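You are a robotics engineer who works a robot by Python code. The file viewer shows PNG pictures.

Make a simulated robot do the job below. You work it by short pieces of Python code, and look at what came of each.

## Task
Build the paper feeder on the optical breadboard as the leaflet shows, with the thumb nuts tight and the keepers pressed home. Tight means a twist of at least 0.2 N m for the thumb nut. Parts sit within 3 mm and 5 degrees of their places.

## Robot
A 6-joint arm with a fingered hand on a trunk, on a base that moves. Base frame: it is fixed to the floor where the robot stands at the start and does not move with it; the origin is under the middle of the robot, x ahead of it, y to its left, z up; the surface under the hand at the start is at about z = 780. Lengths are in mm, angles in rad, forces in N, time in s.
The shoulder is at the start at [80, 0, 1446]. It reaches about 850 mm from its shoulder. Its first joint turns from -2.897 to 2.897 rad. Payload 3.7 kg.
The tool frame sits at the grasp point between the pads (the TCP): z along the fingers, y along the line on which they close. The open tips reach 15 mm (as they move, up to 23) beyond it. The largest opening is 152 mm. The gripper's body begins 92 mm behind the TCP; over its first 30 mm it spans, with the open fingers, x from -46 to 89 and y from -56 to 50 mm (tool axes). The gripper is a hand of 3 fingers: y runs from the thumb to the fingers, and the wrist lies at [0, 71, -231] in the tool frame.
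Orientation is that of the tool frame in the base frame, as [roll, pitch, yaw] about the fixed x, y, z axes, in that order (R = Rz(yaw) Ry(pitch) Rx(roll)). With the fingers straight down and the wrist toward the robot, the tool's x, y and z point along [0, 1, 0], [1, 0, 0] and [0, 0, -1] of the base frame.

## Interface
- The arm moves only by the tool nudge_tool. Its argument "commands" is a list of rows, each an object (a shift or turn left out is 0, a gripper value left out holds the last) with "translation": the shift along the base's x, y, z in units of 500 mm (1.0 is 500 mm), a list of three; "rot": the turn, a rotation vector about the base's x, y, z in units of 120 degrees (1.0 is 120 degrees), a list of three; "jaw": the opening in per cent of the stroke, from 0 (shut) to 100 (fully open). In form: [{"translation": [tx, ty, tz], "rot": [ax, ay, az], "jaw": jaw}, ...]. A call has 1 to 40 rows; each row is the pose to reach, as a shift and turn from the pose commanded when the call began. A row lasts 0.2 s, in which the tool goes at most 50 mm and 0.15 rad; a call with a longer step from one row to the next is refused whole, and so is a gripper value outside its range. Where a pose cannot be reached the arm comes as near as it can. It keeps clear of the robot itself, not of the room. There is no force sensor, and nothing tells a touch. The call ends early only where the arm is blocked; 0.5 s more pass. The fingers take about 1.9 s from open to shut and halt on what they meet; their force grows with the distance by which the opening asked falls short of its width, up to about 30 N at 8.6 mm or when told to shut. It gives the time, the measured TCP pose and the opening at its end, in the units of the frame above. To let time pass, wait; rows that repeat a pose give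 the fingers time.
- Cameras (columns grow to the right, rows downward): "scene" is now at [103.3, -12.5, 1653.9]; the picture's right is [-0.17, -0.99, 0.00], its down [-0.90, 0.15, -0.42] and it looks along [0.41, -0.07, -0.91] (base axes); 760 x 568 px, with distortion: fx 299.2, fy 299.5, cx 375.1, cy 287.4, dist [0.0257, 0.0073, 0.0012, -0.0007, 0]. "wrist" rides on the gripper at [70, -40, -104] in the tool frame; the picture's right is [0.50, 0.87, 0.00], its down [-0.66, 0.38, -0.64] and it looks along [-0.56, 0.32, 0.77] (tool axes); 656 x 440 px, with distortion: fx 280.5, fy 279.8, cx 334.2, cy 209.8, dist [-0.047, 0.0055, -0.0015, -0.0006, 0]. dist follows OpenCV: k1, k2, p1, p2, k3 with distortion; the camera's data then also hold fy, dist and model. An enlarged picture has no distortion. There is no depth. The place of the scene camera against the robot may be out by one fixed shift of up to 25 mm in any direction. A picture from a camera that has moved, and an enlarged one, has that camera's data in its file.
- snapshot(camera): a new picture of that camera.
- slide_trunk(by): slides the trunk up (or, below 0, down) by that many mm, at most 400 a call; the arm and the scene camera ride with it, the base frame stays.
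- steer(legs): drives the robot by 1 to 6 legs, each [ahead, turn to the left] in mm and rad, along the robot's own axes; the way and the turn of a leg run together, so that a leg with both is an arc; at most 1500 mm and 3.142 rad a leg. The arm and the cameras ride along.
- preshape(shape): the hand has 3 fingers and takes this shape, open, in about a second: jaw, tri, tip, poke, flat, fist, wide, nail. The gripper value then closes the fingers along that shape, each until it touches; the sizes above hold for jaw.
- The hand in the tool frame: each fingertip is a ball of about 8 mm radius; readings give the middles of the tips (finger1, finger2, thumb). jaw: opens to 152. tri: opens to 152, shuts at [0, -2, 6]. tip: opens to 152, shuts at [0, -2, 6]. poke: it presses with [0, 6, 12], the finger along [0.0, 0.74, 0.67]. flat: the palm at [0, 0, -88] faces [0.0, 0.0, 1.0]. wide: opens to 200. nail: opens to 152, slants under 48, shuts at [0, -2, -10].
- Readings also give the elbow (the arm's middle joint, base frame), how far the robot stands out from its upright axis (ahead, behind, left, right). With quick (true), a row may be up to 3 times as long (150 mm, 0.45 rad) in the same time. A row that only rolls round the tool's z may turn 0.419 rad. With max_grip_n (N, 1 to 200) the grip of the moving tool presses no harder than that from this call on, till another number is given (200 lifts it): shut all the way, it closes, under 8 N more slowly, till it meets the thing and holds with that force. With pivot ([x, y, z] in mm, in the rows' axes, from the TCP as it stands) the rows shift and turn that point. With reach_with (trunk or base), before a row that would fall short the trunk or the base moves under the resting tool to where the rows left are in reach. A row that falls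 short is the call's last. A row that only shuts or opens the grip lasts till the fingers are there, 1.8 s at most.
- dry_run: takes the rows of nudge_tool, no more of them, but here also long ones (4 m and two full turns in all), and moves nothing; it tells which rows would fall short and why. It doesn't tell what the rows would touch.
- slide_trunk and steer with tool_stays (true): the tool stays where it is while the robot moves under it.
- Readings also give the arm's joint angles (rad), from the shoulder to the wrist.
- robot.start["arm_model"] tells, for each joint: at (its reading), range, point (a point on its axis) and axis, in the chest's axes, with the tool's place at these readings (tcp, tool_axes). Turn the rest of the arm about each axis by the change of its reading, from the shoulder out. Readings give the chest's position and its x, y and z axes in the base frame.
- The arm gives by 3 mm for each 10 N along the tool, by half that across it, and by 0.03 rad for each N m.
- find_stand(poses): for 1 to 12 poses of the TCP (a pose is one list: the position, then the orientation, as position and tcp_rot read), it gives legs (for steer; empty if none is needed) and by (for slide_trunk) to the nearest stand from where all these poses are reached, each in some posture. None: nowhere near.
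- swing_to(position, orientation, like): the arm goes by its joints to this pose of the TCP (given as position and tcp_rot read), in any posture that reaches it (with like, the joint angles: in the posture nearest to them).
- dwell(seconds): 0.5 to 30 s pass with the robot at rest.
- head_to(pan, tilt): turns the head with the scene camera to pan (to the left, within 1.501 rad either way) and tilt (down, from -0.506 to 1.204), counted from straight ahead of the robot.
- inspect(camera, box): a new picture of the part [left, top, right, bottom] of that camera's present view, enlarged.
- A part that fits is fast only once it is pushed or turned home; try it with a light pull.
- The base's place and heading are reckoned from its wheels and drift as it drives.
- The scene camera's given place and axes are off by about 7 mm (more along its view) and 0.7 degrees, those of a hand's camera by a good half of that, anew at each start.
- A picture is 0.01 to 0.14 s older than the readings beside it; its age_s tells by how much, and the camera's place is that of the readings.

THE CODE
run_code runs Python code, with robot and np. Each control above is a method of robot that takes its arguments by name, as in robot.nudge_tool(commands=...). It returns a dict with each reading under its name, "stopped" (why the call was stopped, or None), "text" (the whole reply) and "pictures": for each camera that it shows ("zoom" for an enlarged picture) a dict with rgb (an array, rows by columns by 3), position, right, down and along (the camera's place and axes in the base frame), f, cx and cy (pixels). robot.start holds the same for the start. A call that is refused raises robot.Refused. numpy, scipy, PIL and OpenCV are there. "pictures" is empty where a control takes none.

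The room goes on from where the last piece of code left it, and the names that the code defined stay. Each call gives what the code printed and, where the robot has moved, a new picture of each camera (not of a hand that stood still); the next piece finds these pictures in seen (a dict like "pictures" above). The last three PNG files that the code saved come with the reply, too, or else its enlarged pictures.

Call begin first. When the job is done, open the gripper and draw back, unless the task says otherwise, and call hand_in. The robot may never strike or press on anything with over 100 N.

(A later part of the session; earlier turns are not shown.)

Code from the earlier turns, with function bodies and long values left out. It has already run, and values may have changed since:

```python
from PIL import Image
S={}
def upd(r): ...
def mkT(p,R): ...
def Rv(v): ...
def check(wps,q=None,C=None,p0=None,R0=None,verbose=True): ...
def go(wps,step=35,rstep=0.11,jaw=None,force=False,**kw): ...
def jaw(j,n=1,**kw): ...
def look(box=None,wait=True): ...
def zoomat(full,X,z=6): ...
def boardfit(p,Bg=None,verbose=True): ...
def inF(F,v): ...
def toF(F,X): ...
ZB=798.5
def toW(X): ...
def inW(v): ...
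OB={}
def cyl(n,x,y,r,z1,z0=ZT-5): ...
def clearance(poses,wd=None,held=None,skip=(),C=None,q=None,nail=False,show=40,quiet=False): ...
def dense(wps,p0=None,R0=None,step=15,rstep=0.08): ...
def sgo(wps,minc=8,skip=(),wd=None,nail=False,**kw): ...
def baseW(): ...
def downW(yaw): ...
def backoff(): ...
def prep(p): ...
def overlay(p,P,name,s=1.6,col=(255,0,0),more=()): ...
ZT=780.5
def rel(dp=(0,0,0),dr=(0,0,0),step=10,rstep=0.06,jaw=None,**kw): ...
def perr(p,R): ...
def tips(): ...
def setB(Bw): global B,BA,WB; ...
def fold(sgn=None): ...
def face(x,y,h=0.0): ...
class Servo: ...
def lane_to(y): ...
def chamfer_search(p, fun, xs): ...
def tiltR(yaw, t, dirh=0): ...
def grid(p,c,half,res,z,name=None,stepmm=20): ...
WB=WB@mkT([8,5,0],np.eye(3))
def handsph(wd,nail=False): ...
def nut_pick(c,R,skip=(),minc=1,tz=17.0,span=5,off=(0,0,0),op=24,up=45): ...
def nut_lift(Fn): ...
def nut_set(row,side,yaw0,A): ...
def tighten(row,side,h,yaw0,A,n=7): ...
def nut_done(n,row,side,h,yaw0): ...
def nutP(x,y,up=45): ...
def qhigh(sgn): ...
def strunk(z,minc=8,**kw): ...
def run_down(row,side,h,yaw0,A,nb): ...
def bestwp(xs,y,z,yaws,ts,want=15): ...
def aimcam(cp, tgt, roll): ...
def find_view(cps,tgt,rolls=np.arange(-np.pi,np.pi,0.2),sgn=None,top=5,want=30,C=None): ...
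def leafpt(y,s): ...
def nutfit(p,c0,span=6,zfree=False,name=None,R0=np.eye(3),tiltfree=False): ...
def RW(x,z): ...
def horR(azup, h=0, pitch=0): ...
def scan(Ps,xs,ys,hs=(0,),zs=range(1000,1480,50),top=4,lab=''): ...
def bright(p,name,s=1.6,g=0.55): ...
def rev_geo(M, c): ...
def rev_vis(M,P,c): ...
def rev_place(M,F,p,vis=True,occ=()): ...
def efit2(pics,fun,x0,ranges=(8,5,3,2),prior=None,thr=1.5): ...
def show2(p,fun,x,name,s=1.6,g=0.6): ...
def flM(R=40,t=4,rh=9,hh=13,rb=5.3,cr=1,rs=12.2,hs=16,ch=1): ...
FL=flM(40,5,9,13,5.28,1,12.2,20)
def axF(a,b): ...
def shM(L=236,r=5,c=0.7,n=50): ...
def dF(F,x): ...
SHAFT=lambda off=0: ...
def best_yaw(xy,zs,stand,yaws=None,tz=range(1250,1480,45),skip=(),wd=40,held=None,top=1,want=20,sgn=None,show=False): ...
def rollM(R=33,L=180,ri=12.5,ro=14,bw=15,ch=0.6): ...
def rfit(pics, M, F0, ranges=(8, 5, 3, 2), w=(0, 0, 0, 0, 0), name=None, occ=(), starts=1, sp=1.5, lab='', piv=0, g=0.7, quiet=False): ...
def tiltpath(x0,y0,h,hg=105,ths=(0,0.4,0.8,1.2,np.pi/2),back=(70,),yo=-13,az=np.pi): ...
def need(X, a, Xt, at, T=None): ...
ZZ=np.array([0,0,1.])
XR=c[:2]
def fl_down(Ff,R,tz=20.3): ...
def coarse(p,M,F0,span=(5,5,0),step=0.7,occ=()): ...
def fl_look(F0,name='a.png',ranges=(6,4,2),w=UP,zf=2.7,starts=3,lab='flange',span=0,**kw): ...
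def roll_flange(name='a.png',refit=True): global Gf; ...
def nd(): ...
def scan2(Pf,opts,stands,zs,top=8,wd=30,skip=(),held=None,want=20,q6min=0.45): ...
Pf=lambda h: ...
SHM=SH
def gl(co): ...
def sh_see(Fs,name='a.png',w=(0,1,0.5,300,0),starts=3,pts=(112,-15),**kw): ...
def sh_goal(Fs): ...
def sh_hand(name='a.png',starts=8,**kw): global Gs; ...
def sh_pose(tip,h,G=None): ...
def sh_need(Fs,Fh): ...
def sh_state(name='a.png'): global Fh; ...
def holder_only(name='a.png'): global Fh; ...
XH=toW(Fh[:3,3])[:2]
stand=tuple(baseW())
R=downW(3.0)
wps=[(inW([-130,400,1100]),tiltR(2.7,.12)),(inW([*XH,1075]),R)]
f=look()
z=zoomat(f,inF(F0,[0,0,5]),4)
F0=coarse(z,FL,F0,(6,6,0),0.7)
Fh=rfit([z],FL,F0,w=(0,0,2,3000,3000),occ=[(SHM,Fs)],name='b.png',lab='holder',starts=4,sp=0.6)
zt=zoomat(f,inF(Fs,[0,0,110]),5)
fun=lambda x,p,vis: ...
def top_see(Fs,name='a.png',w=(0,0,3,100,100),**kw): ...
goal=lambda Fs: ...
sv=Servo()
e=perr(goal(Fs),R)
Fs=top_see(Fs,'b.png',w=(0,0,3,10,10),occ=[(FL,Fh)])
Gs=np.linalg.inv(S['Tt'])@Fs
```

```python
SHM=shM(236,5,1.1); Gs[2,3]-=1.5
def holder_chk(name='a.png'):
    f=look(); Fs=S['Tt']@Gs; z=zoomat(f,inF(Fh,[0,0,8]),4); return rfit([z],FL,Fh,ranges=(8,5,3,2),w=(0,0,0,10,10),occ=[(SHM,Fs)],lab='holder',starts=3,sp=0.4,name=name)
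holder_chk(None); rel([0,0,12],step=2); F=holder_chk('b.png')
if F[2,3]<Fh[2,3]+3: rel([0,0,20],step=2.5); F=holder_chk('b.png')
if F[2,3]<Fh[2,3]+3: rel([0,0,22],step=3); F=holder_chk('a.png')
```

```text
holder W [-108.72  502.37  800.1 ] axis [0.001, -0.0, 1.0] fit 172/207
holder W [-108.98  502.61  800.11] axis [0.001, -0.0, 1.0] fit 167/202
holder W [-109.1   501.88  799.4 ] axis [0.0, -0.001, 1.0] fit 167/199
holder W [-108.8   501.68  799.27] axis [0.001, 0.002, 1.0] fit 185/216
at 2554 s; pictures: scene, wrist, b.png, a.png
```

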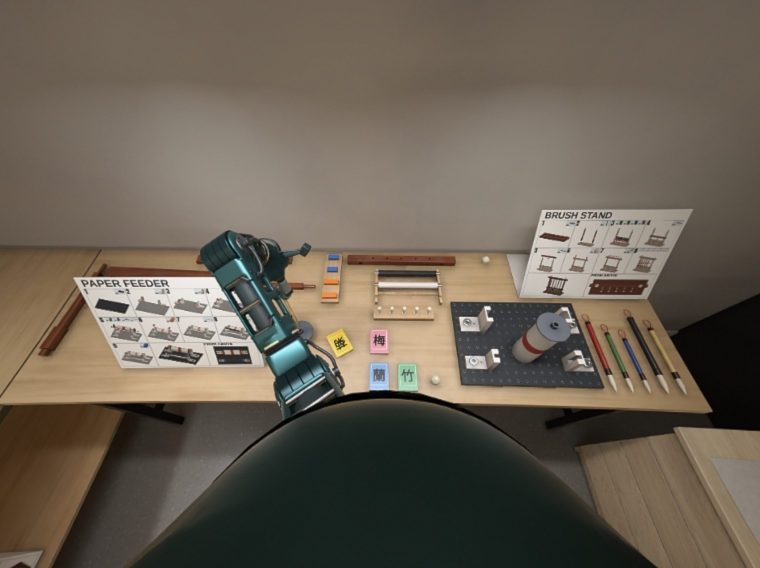

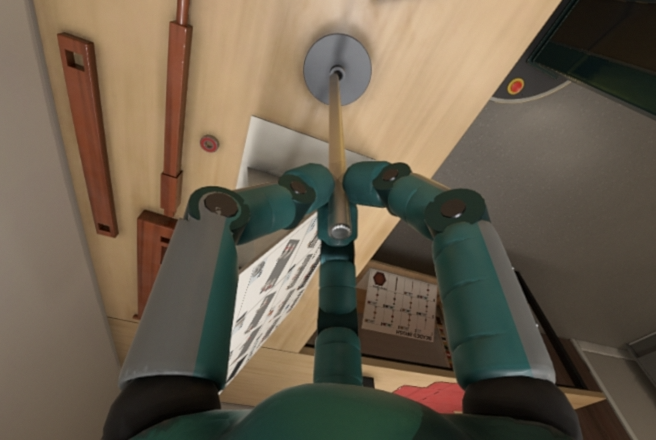

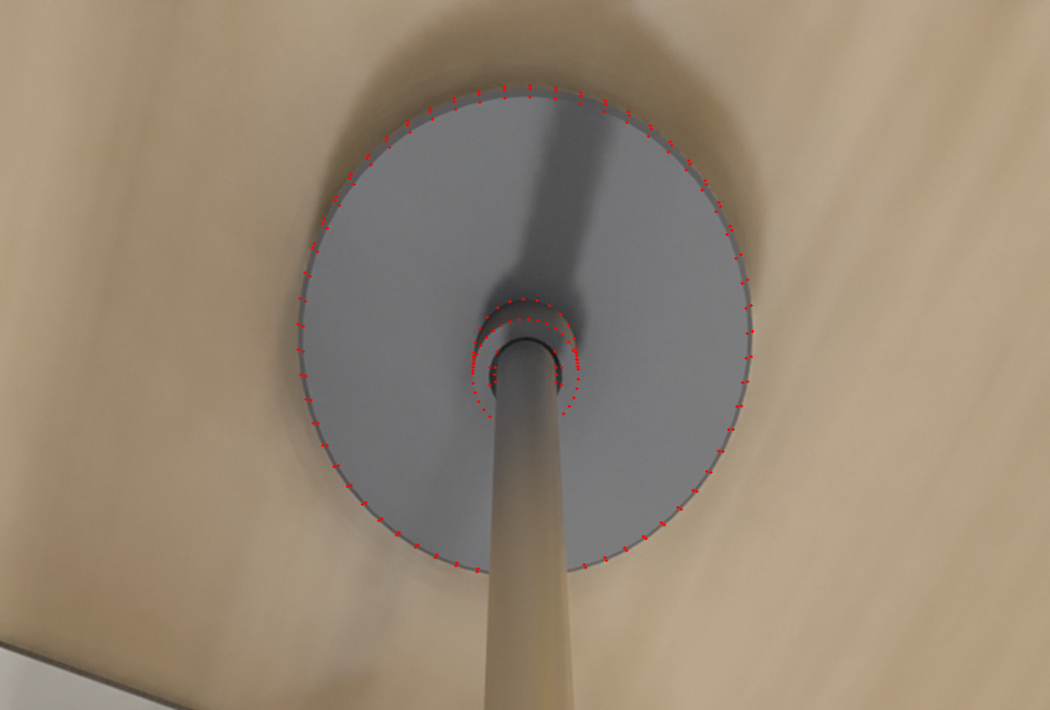

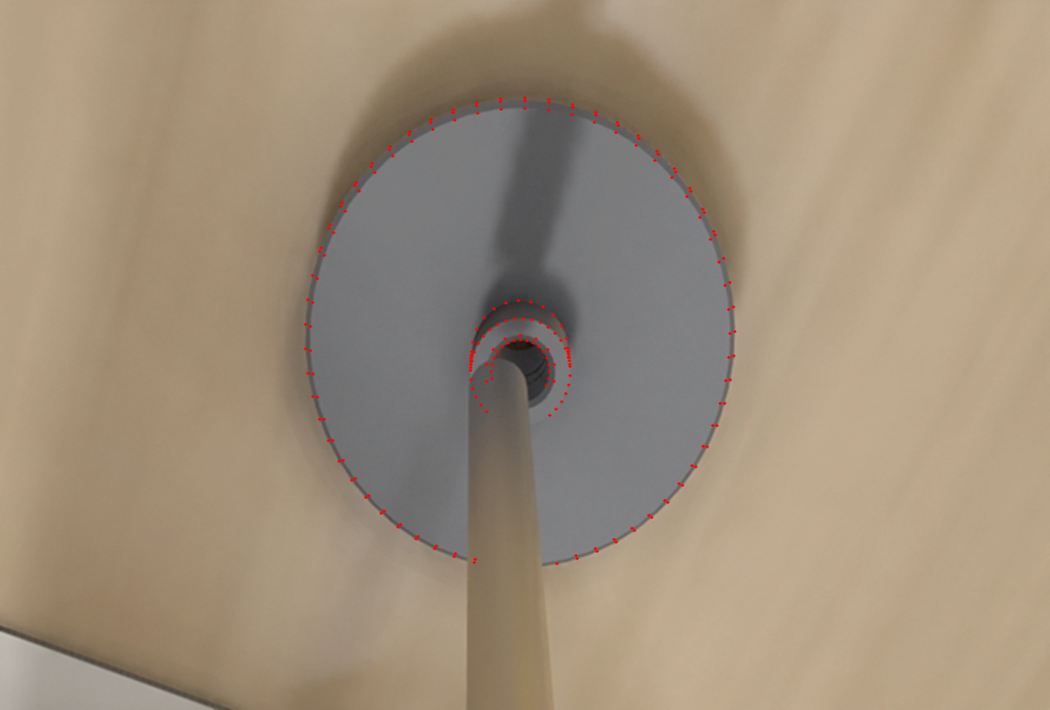

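```python
OB.pop('shaft'); cyl('fl1',*toW(Fh[:3,3])[:2],40,ZT+38)
S['held']=np.array([[0,0,z,10] for z in np.linspace(20,208,12)])
wps=[(inW([-100,490,1110]),downW(3.0)),(inW([-20,380,1150]),downW(2.8)),(inW([0,150,1215]),downW(2.3)),(inW([-60,-60,1240]),downW(1.9)),(inW([*XR,1240]),downW(1.7))]
m,j,q=check(wps); c=clearance(dense(wps),held=S['held'])
```

```text
wp [ 498.   39. 1110.] q [-0.59  0.56  1.68 -0.45 -1.67 -2.58] marg 0.34 elbow [ 225.  -35. 1207.] wrist [ 431.   61. 1341.]
wp [ 559.  -83. 1150.] q [-0.32  0.7   1.57 -0.41 -1.68 -2.64] marg 0.32 elbow [ 277.  -84. 1239.] wrist [ 497.  -48. 1381.]
wp [ 540. -313. 1215.] q [ 0.11  0.86  1.52 -0.46 -1.8  -2.64] marg 0.20 elbow [ 304. -198. 1280.] wrist [ 502. -253. 1446.]
wp [ 446. -510. 1240.] q [ 0.51  0.96  1.39 -0.46 -1.77 -2.63] marg 0.18 elbow [ 269. -310. 1311.] wrist [ 434. -440. 1471.]
wp [ 323. -617. 1240.] q [ 0.81  0.97  1.36 -0.4  -1.73 -2.69] marg 0.23 elbow [ 205. -372. 1314.] wrist [ 326. -547. 1471.]
margin 0.18 jump 0.03
clear: flB 26(held@54), fl1 26(held@0)
at 2554 s; pictures: none, as the robot has not moved
```

```python
go(wps,step=20); upd(robot.dwell(seconds=1))
f=look(); setB(boardfit(f)); Fs=S['Tt']@Gs
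Fh=mkT(inW([*XR,ZB+180]),np.eye(3)); z=zoomat(f,inF(Fh,[0,0,18]),6)
P1,_,v1=rev_place(SHM,Fs,z); P2,_,v2=rev_place(FL,Fh,z); overlay(z,P1[v1],'a.png',1.6,more=[(P2[v2],(0,255,0))])
```

```text
board: n 66 rms 0.09 shift [ 0.15 -1.82 -0.16] rot [-0.52  2.13  1.33]
at 2566 s; pictures: scene, wrist, a.png
```

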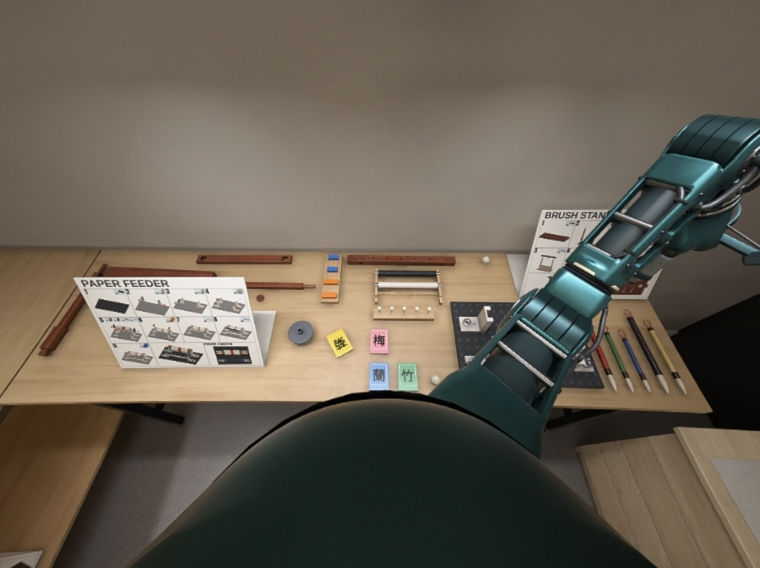

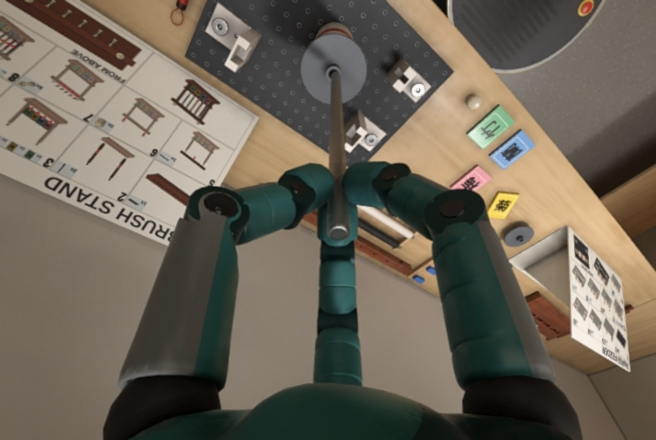

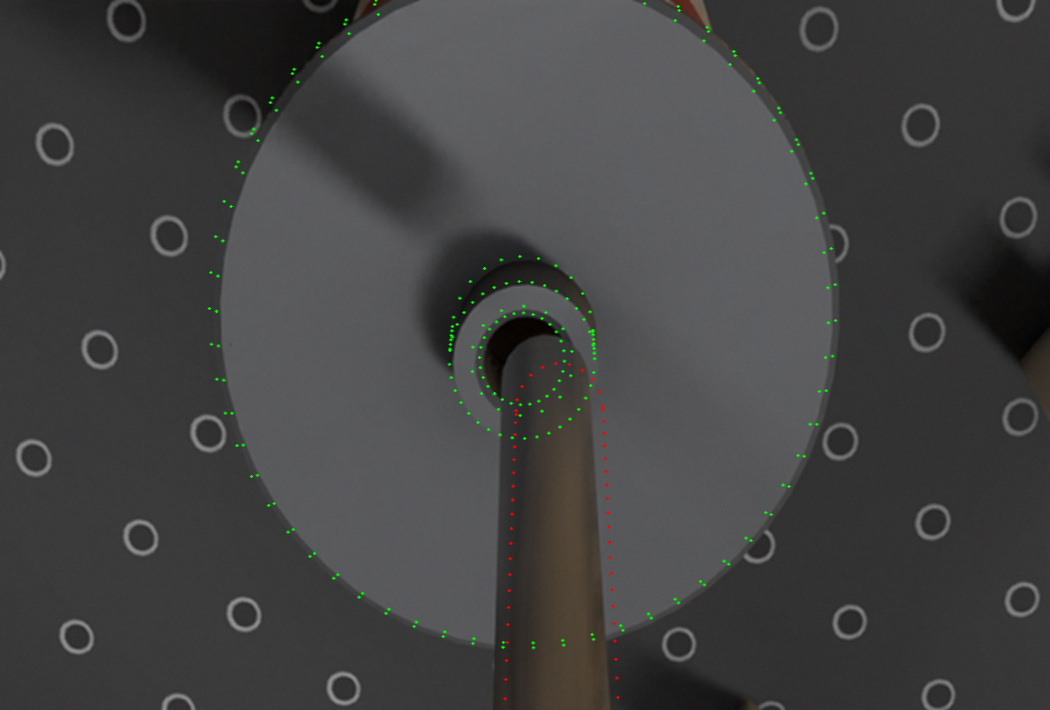

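```python
def coarse_tilt(p,M,F0,piv,lever,span=4,step=0.3):
    P,Tn,v=rev_place(M,F0,p); P=P[v];Tn=Tn[v]; one=np.ones(len(P),bool); zl=((P-F0[:3,3])@F0[:3,2]-piv)/lever
    g=np.arange(-span,span+1e-6,step); xs=[(a,b) for a in g for b in g]
    sc=chamfer_search(p,lambda x,p: (P+zl[:,None]*(F0[:3,:2]@np.array(x)),Tn,one),xs); a,b=xs[sc.argmax()]
    Pv=mkT([0,0,piv],np.eye(3)); return F0@Pv@mkT([0,0,0],Rv([-b/lever,a/lever,0]))@np.linalg.inv(Pv)
def coax_state(name='a.png',span=1.5):
    global Gs,Fh
    f=look(); Fs=S['Tt']@Gs; z=zoomat(f,inF(Fh,[0,0,18]),6)
    Fs=coarse_tilt(z,SHM,Fs,92,-210,span,0.25); Fs=rfit([z],SHM,Fs,ranges=(4,2),w=(10,10,20,0,0),piv=92,quiet=True); Gs=np.linalg.inv(S['Tt'])@Fs
    F0=coarse(z,FL,Fh,(2,2,0),0.3,occ=[(SHM,Fs)]); Fh=rfit([z],FL,F0,ranges=(4,3,2),w=(0,0,2,3000,3000),occ=[(SHM,Fs)],lab='flange',starts=2,sp=0.4)
    P1,_,v1=rev_place(SHM,Fs,z); P2,_,v2=rev_place(FL,Fh,z,occ=[(SHM,Fs)]); q=dict(z); q['rgb']=(255*(z['rgb']/255.)**0.75).astype(np.uint8); overlay(q,P1[v1],name,1.6,more=[(P2[v2],(0,255,0))])
    e=WB[:3,:3].T@(inF(Fs,[0,0,-118])-inF(Fh,[0,0,18])); print('  tip rel. mouth',e,'tilt',(WB[:3,:3].T@Fs[:3,2])[:2].round(3).tolist(),'tip in hand',inF(Gs,[0,0,-118])); return Fs,e
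Fs,e=coax_state('b.png',5)
rel(*need(inF(Fs,[0,0,-118]),Fs[:3,2],inF(Fh,[0,0,18+14]),ZZ),step=5,rstep=0.01); Fs,e=coax_state('a.png')
```

```text
flange W [-162.48 -185.9   978.65] axis [-0.0, -0.0, 1.0] fit 160/210
  tip rel. mouth [-5.42 -1.47 26.55] tilt [0.011, 0.015] tip in hand [  2.55  -1.72 214.56]
flange W [-162.72 -186.01  977.7 ] axis [0.0, -0.0, 1.0] fit 155/216
  tip rel. mouth [ 0.05 -1.22 14.79] tilt [0.006, 0.007] tip in hand [  2.7   -1.74 214.56]
at 2568 s; pictures: scene, wrist, b.png, a.png
```

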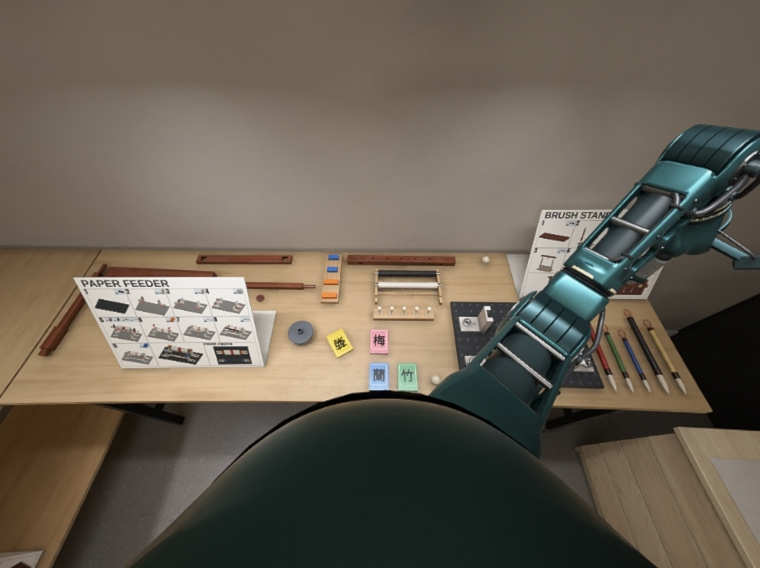

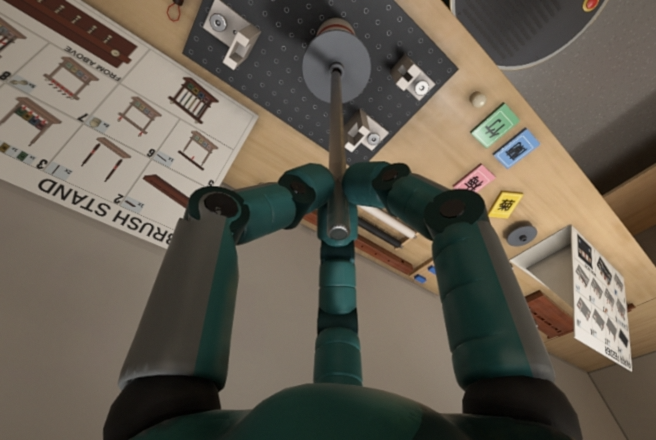

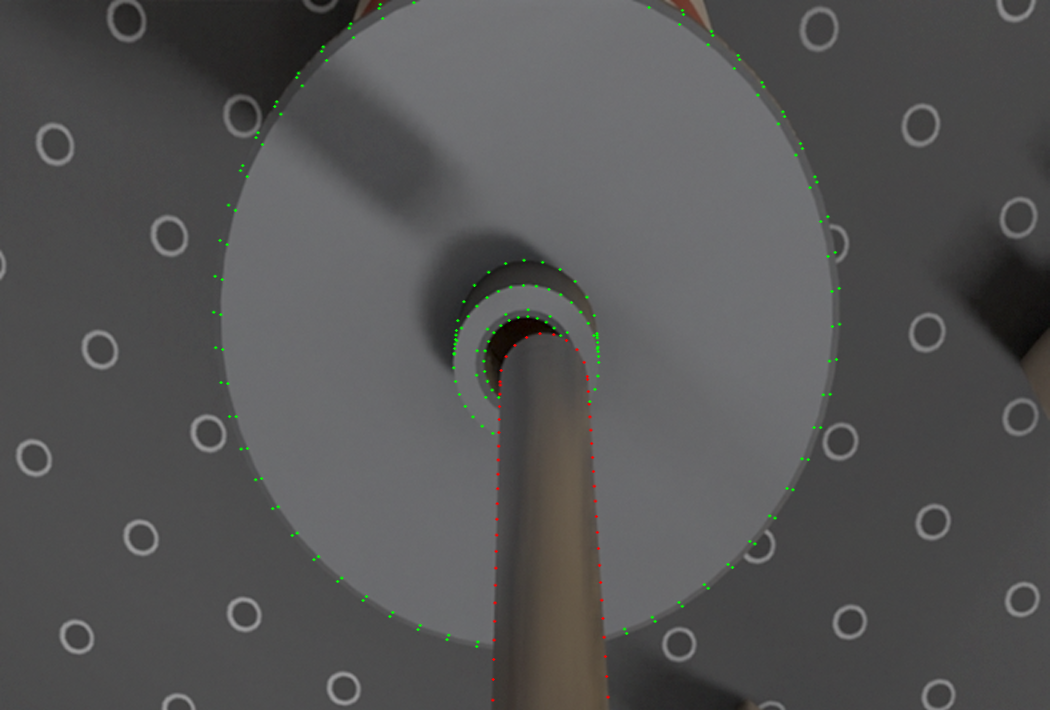

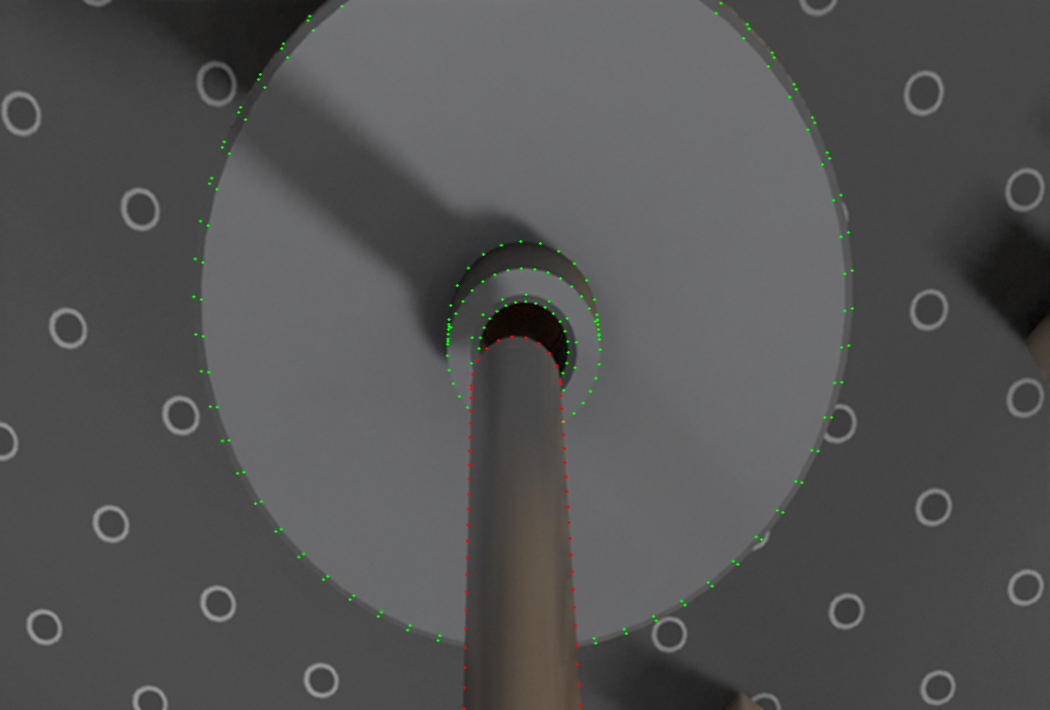

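```python
tn=lambda: (inF(Fh,[0,0,18])-inF(Fs,[0,0,-118]),np.zeros(3))
sv=Servo(); sv.see(*tn())
for h in (8,4,3):
    sv.move([0,0,h],step=3); Fs,e=coax_state('b.png'); sv.see(*tn())
sv.move([0,0,-3.5],step=1.3); Gk=Gs.copy(); Fs,e=coax_state('a.png')
f=S['full']; zt=zoomat(f,inF(Fs,[0,0,110]),5); fun=lambda x,p,vis: rev_place(SHM,S['Tt']@Gk,p,vis); show2(zt,fun,0,'c.png',g=0.9)
```

```text
flange W [-162.16 -185.6   978.17] axis [0.0, -0.0, 1.0] fit 157/219
  tip rel. mouth [1.29 0.94 8.16] tilt [0.005, 0.003] tip in hand [  3.03  -2.61 214.54]
flange W [-162.42 -185.8   977.88] axis [0.0, -0.0, 1.0] fit 154/217
  tip rel. mouth [1.44 1.07 3.39] tilt [-0.002, 0.001] tip in hand [  1.65  -2.4  214.56]
flange W [-162.1  -185.6   978.61] axis [-0.0, -0.0, 1.0] fit 145/215
  tip rel. mouth [-0.78  0.85  2.97] tilt [0.005, -0.001] tip in hand [  3.2   -1.77 214.55]
flange W [-162.17 -186.06  978.23] axis [0.0, -0.0, 1.0] fit 145/216
  tip rel. mouth [ 1.   -0.06 -2.84] tilt [0.001, 0.003] tip in hand [  2.16  -2.8  214.55]
at 2574 s; pictures: scene, wrist, b.png, a.png, c.png
```

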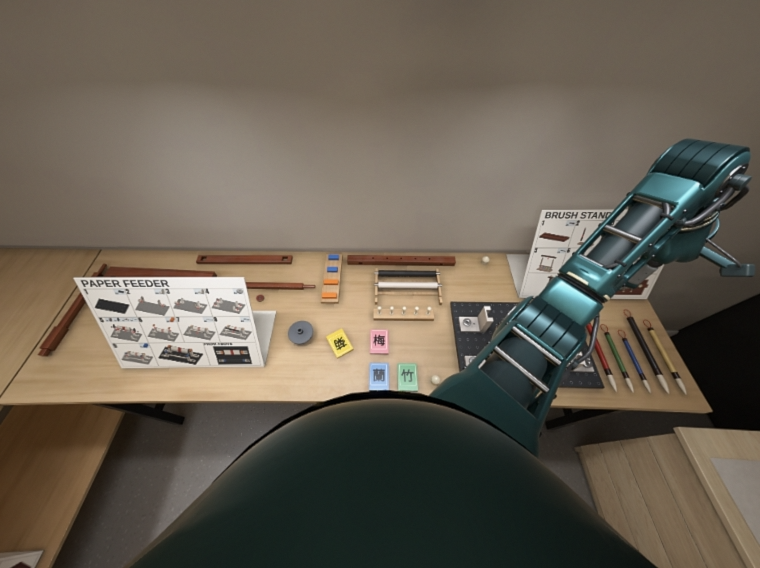

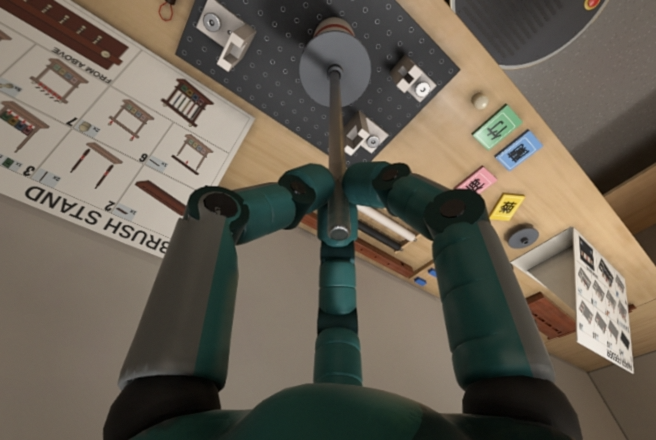

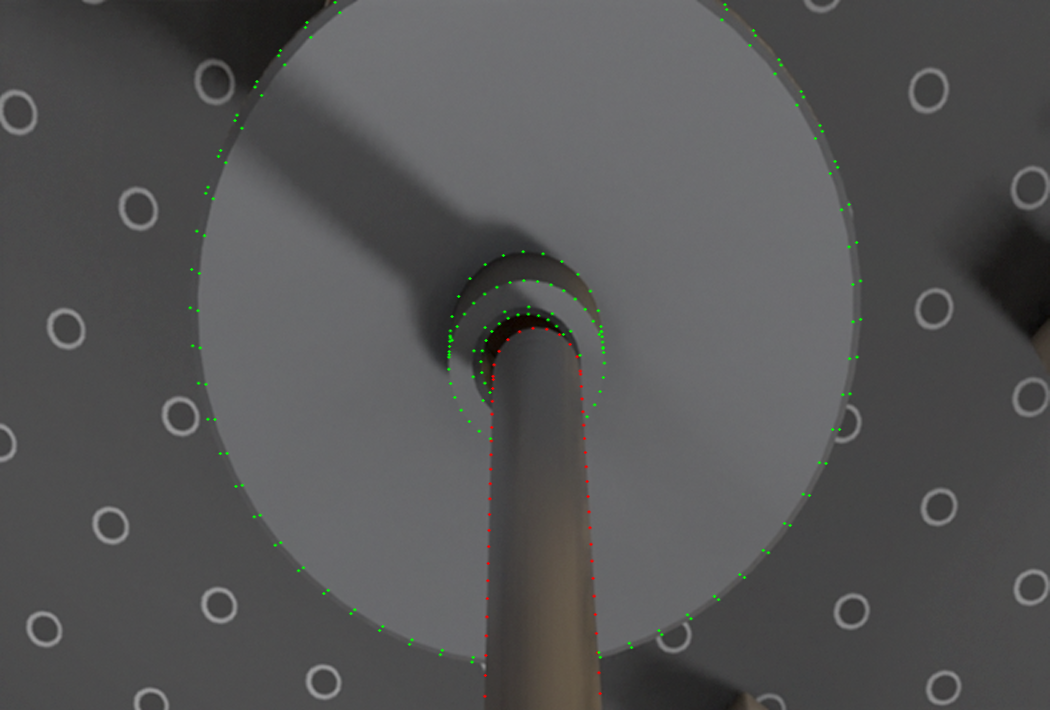

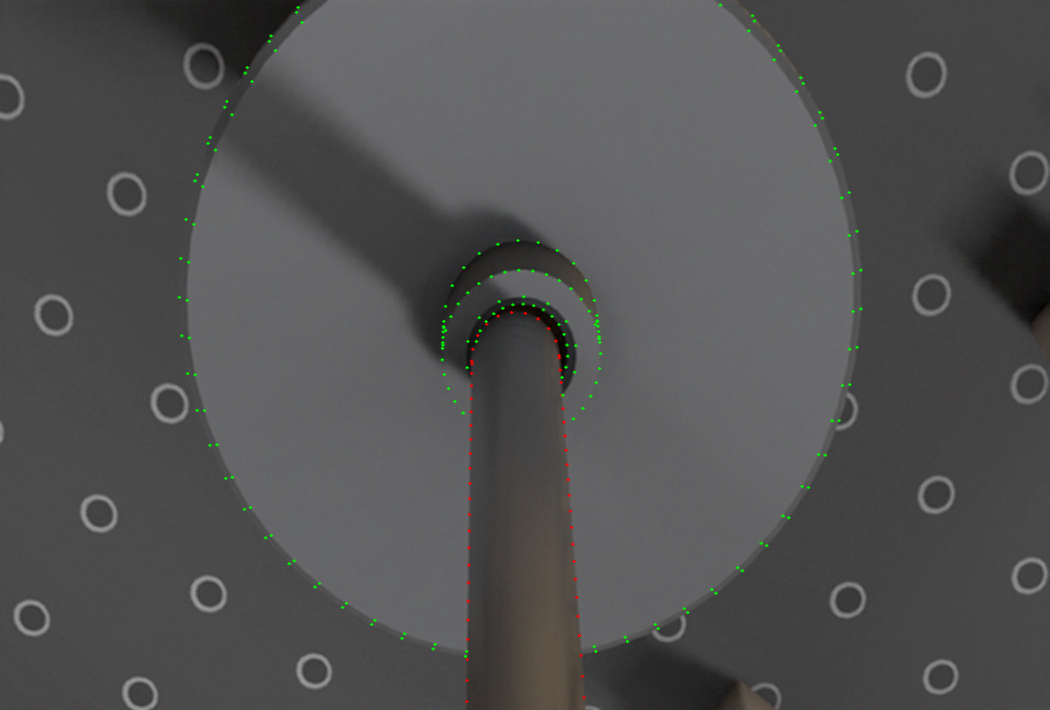

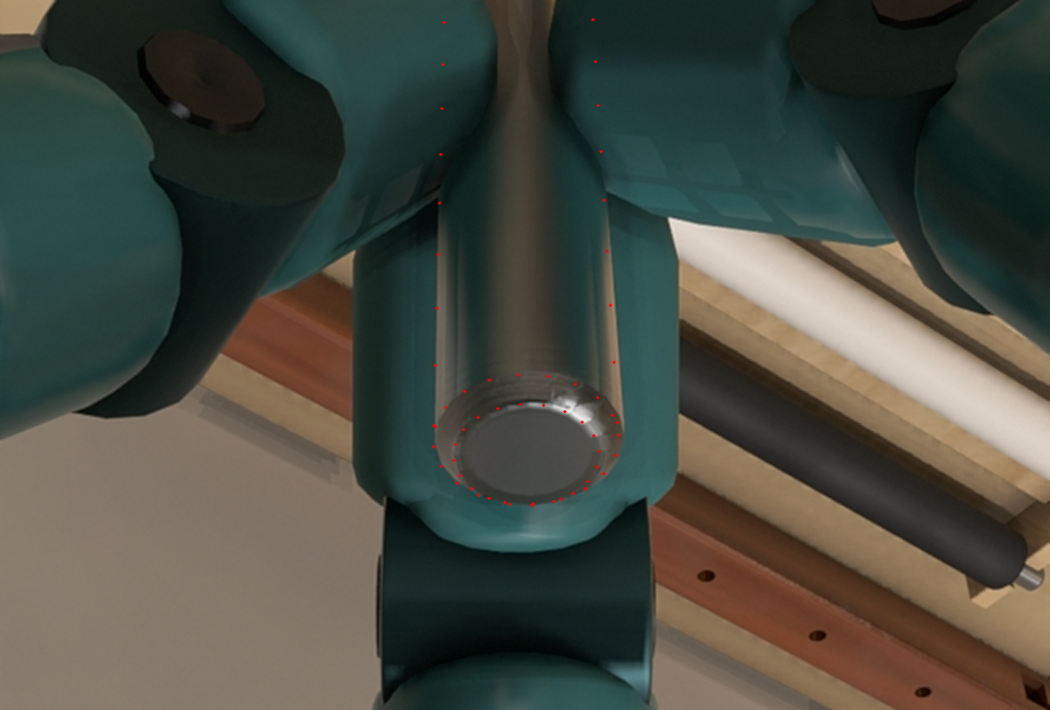

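```python
sv.see(*tn()); sv.move([0,0,-10],step=1.3); Fs,e=coax_state('a.png')
f=S['full']; zt=zoomat(f,inF(Fs,[0,0,110]),5); fun=lambda x,p,vis: rev_place(SHM,S['Tt']@Gk,p,vis); show2(zt,fun,0,'c.png',g=0.9)
```

```text
flange W [-162.42 -185.59  978.04] axis [0.0, -0.0, 1.0] fit 137/216
  tip rel. mouth [ 0.79  0.3  -9.52] tilt [0.001, -0.003] tip in hand [  2.09  -1.6  214.56]
at 2576 s; pictures: scene, wrist, a.png, c.png
```

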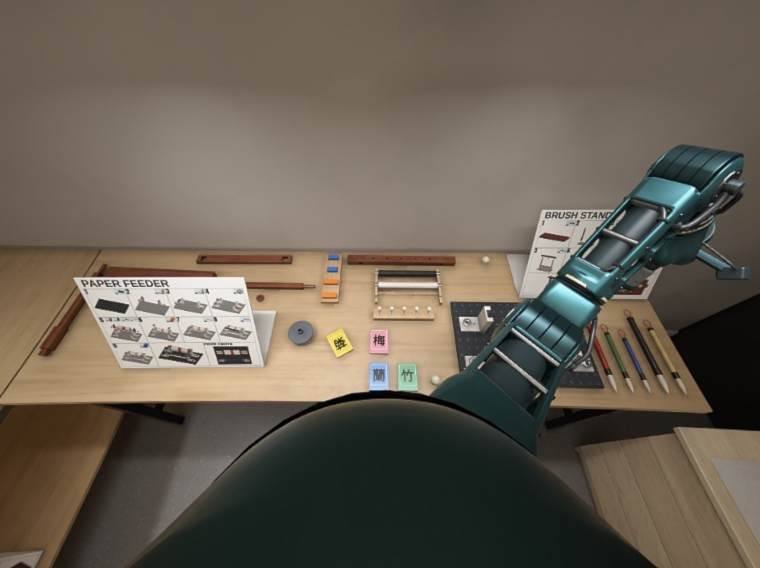

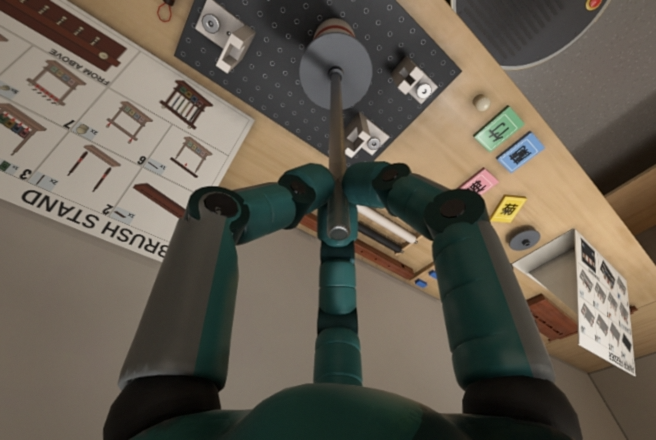

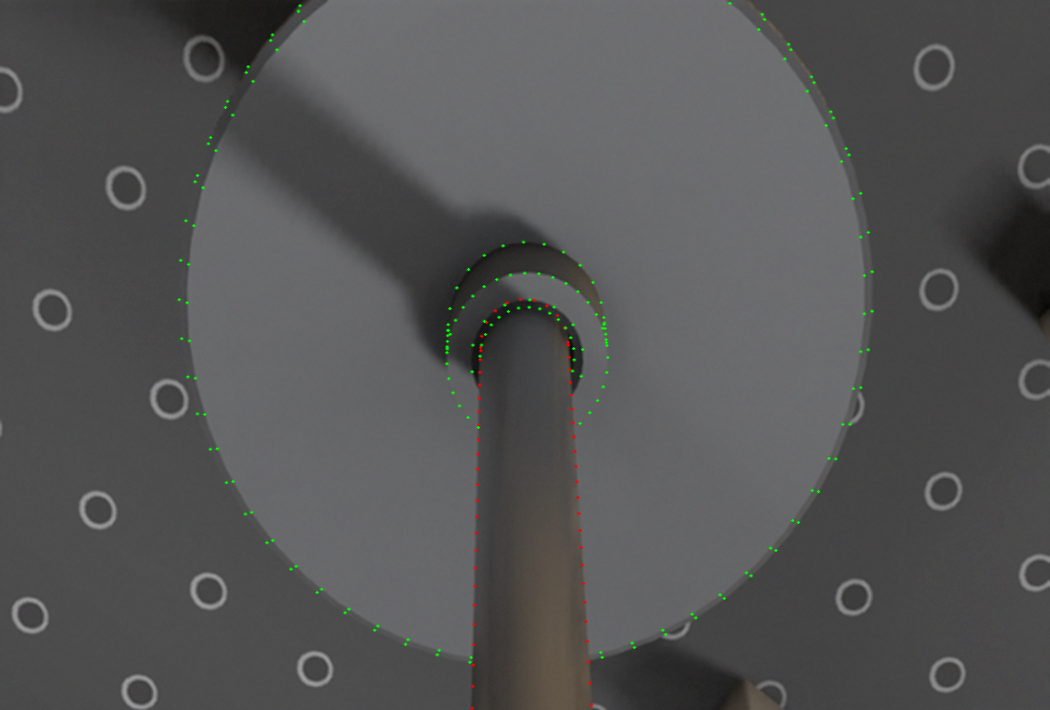

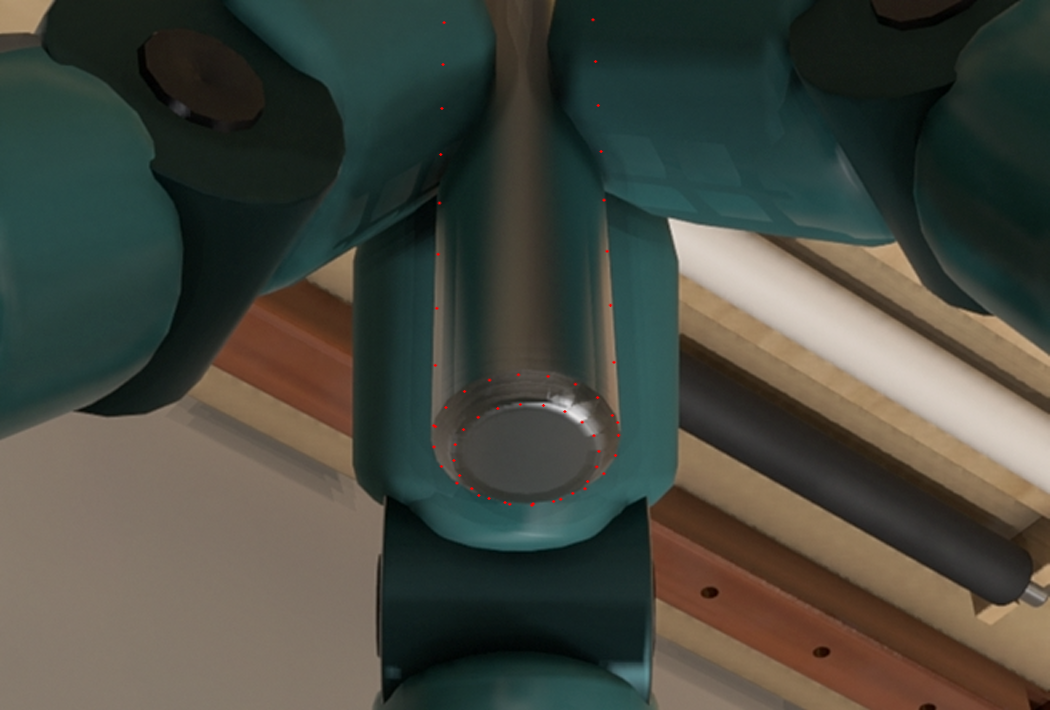

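```python
def feed(h):
    global Fh
    g=inF(S['Tt'],[0.1,0.6,6]); rel(inF(Fh,[0,0,18+h+208.5])-g,step=6)
    f=look(); g=inF(S['Tt'],[0.1,0.6,6]); Fs=mkT(np.r_[Fh[:2,3],g[2]-90.5],np.eye(3)); z=zoomat(f,inF(Fh,[0,0,10]),3 if h<-100 else 4.5)
    F0=coarse(z,FL,Fh,(2.5,2.5,0),0.4,occ=[(SHM,Fs)]); Fh=rfit([z],FL,F0,ranges=(4,3,2),w=(0,0,1,3000,3000),occ=[(SHM,Fs)],lab='flange',starts=2,sp=0.4,name='a.png')
    Bw=boardfit(f,verbose=False); print('  grip rel. mouth',toF(Fh,g)-[0,0,18],'flange on board',toF(Bw,Fh[:3,3]))
for h in (-45,-100,-150,-180,-196.5): feed(h)
```

```text
flange W [-162.46 -186.08  978.68] axis [0.0, -0.0, 1.0] fit 163/217
  grip rel. mouth [  0.43  -0.85 163.29] flange on board [-162.71 -186.34  180.13]
flange W [-162.9  -185.84  978.36] axis [0.0, -0.0, 1.0] fit 136/212
  grip rel. mouth [ -0.48   1.21 108.71] flange on board [-163.13 -186.12  180.03]
flange W [-163.27 -185.88  977.95] axis [0.0, -0.0, 1.0] fit 150/216
  grip rel. mouth [ 0.28  0.01 58.32] flange on board [-162.75 -186.37  180.16]
flange W [-163.93 -186.34  977.85] axis [0.0, -0.0, 1.0] fit 113/217
  grip rel. mouth [ 0.56  0.03 28.37] flange on board [-162.92 -186.77  180.24]
flange W [-164.34 -185.72  978.42] axis [-0.0, -0.0, 1.0] fit 66/210
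  grip rel. mouth [ 0.72  0.67 12.03] flange on board [-164.13 -186.82  180.31]
at 2588 s; pictures: scene, wrist, a.png
```

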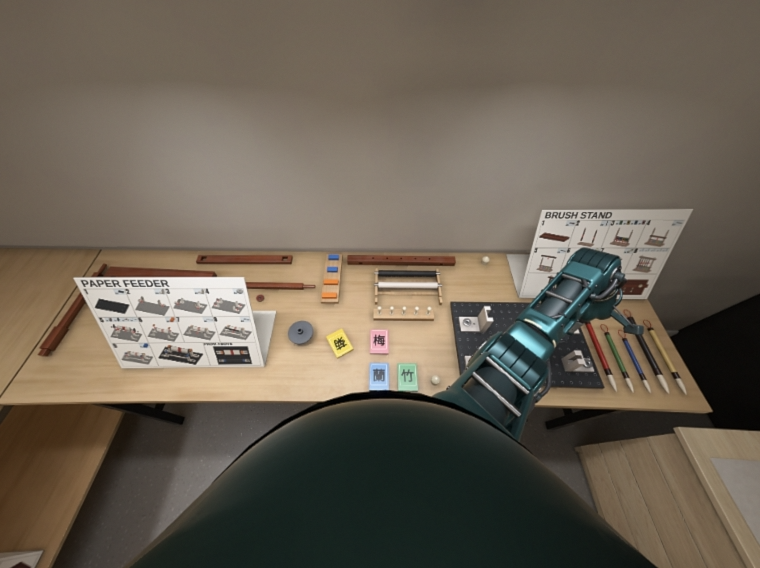

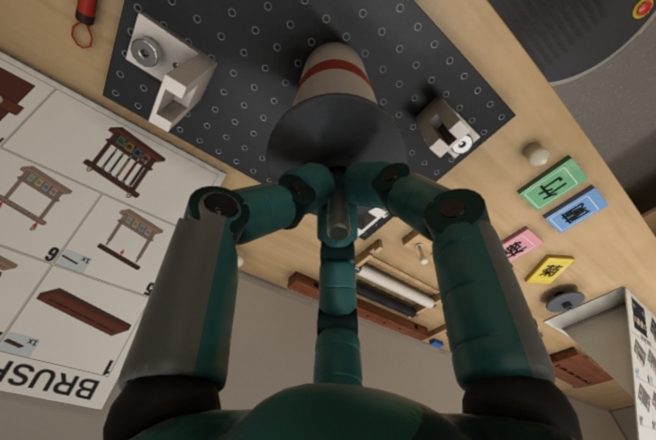

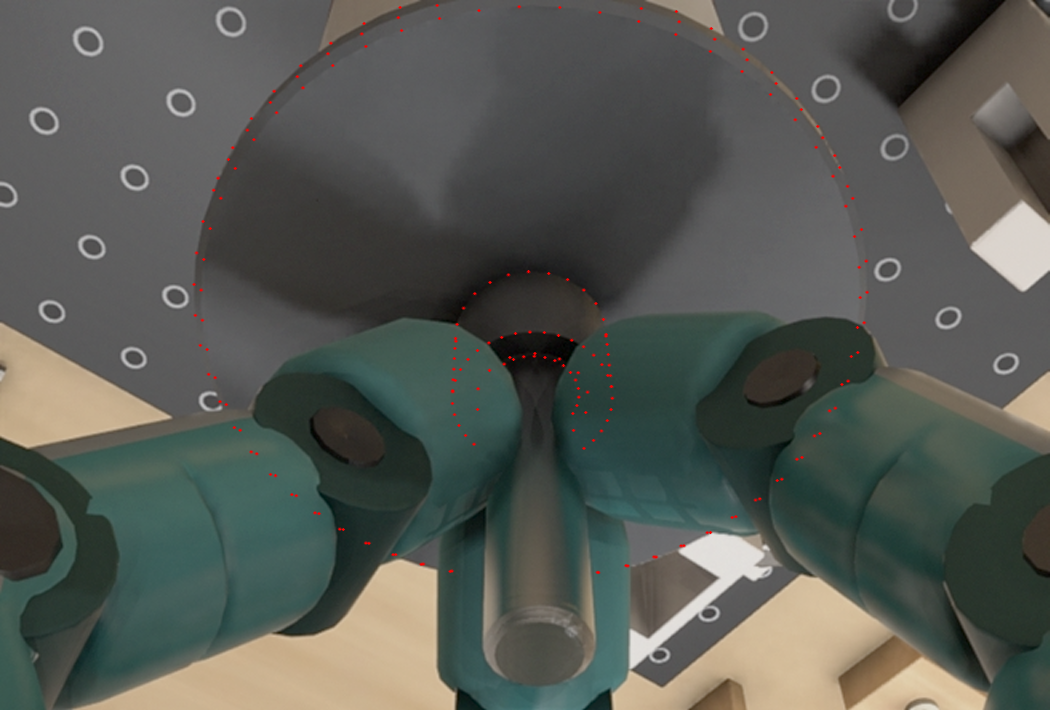

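```python
jaw(25); S['held']=None; rel([0,0,60],step=12)
f=look(); Bw=boardfit(f); setB(Bw); Fs=mkT(inW([*XR,ZB+118]),np.eye(3)); z=zoomat(f,inW([*XR,ZB+200]),3); zt=zoomat(f,inW([*XR,ZB+222]),6)
Fh=rfit([z,zt],FL,coarse(z,FL,mkT(inW([*XR,ZB+180]),np.eye(3)),(2,2,0),0.4,occ=[(SHM,Fs)]),w=(0,0,1,300,300),occ=[(SHM,Fs)],lab='flange',name='b.png',starts=3,sp=0.5)
Fs=Fh@mkT([0,0,-62],np.eye(3)); Fs=rfit([zt],SHM,Fs,ranges=(10,6,3,2),w=(3,3,0,1000,1000),occ=[(FL,Fh)],name='a.png',lab='shaft',starts=4,sp=0.5); print('top over board',toF(Bw,inF(Fs,[0,0,118])))
XR=toF(Bw,Fh[:3,3])[:2]; cyl('roll',*XR,33,ZB+180); cyl('flB',*XR,40,ZB+198,ZB+178); cyl('shaft',*XR,6,ZB+237,ZB+190)
```

```text
board: n 62 rms 0.11 shift [-0.32  0.12 -0.55] rot [ 0.24 -0.63 -1.48]
flange W [-162.92 -186.32  978.09] axis [-0.0, -0.002, 1.0] fit 236/440
shaft W [-162.72 -187.19  915.11] axis [-0.003, 0.012, 1.0] fit 46/76
top over board [-162.93 -185.64  235.17]
at 2592 s; pictures: scene, wrist, b.png, a.png
```

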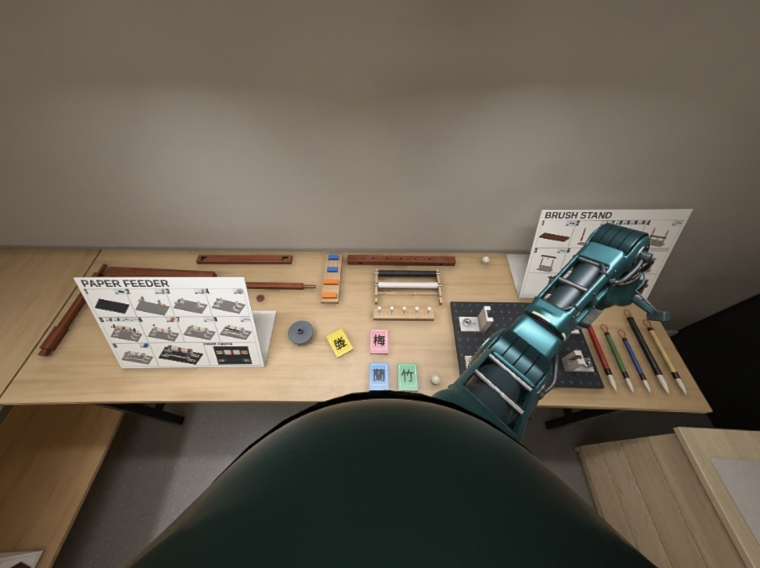

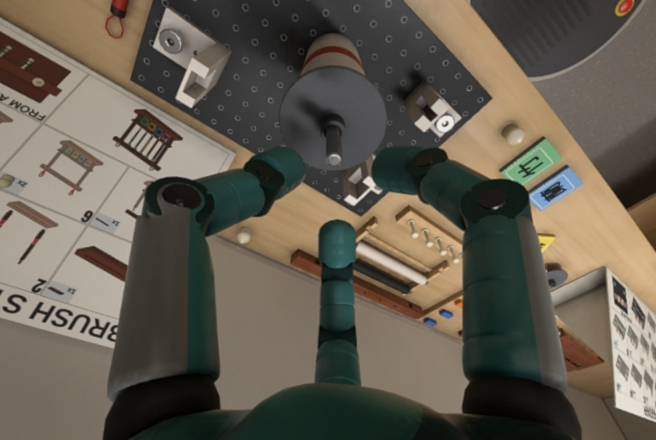

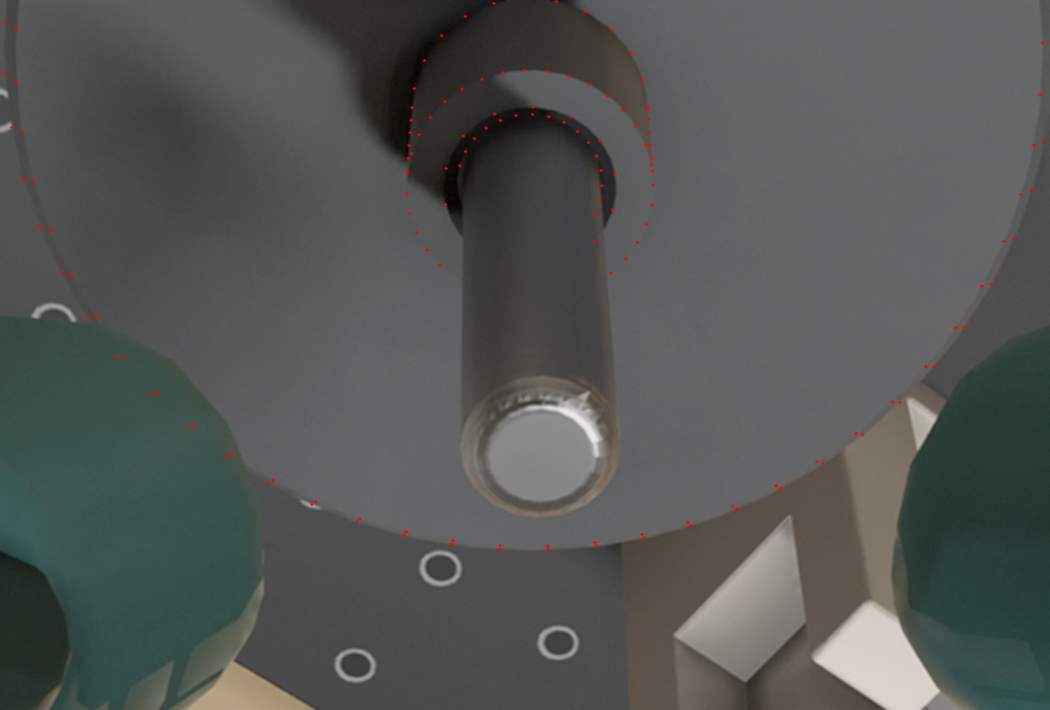

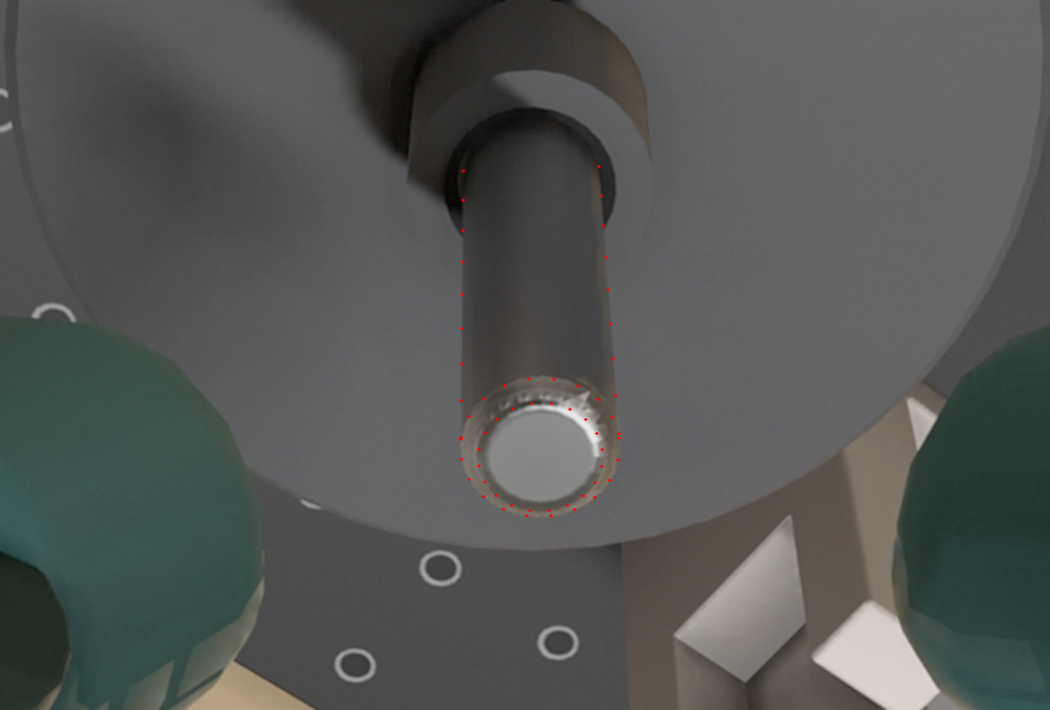

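```python
def bearP(x,y): return lambda yw: [(inW([x,y,ZT+dz]),downW(yw)) for dz in (8,70)]
stands=[(x,y,0) for x in (-330,-400,-470,-540) for y in (200,280,360,440)]
res=scan2(bearP(22,665),np.arange(-3.1,3.15,0.2),stands,range(1250,1480,45),top=10,wd=40,skip=['table','bear1'],want=25)
Image.open('nail.png').save('a.png')
```

```text
m 0.57 c -8 -1.7 (-400, 280, 0) 1340 [-0.76, 0.51, 1.04, 0.49, -1.03, 2.31] [-0.76, 0.5, 1.29, 0.44, -1.25, 2.43]
m 0.50 c -8 -1.7 (-400, 280, 0) 1295 [-0.76, 0.5, 1.23, 0.45, -1.19, 2.4] [-0.76, 0.53, 1.42, 0.43, -1.39, 2.5]
m 0.49 c -8 -1.7 (-400, 360, 0) 1430 [-0.61, 0.41, 0.86, 0.67, -0.87, 1.98] [-0.61, 0.34, 1.22, 0.56, -1.11, 2.18]
m 0.48 c -8 -1.7 (-330, 280, 0) 1385 [-0.87, 0.36, 1.12, 0.45, -0.91, 2.4] [-0.87, 0.34, 1.39, 0.39, -1.14, 2.52]
m 0.47 c -8 -1.7 (-330, 280, 0) 1430 [-0.87, 0.42, 0.83, 0.55, -0.72, 2.25] [-0.87, 0.35, 1.2, 0.43, -0.98, 2.44]
m 0.44 c -8 -1.7 (-400, 280, 0) 1250 [-0.76, 0.52, 1.37, 0.43, -1.34, 2.48] [-0.76, 0.57, 1.52, 0.42, -1.52, 2.56]
m 0.48 c -8 -1.7 (-470, 280, 0) 1295 [-0.66, 0.72, 0.83, 0.54, -1.07, 2.22] [-0.66, 0.71, 1.08, 0.49, -1.29, 2.35]
m 0.43 c -8 -1.7 (-400, 200, 0) 1295 [-0.87, 0.74, 0.78, 0.44, -0.95, 2.42] [-0.87, 0.73, 1.04, 0.39, -1.18, 2.53]
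m 0.42 c -8 -1.7 (-330, 280, 0) 1340 [-0.87, 0.34, 1.33, 0.4, -1.08, 2.49] [-0.87, 0.35, 1.54, 0.37, -1.29, 2.58]
m 0.41 c -8 -1.7 (-400, 280, 0) 1385 [-0.76, 0.57, 0.76, 0.58, -0.84, 2.17] [-0.76, 0.5, 1.12, 0.48, -1.09, 2.35]
at 2592 s; pictures: a.png
```

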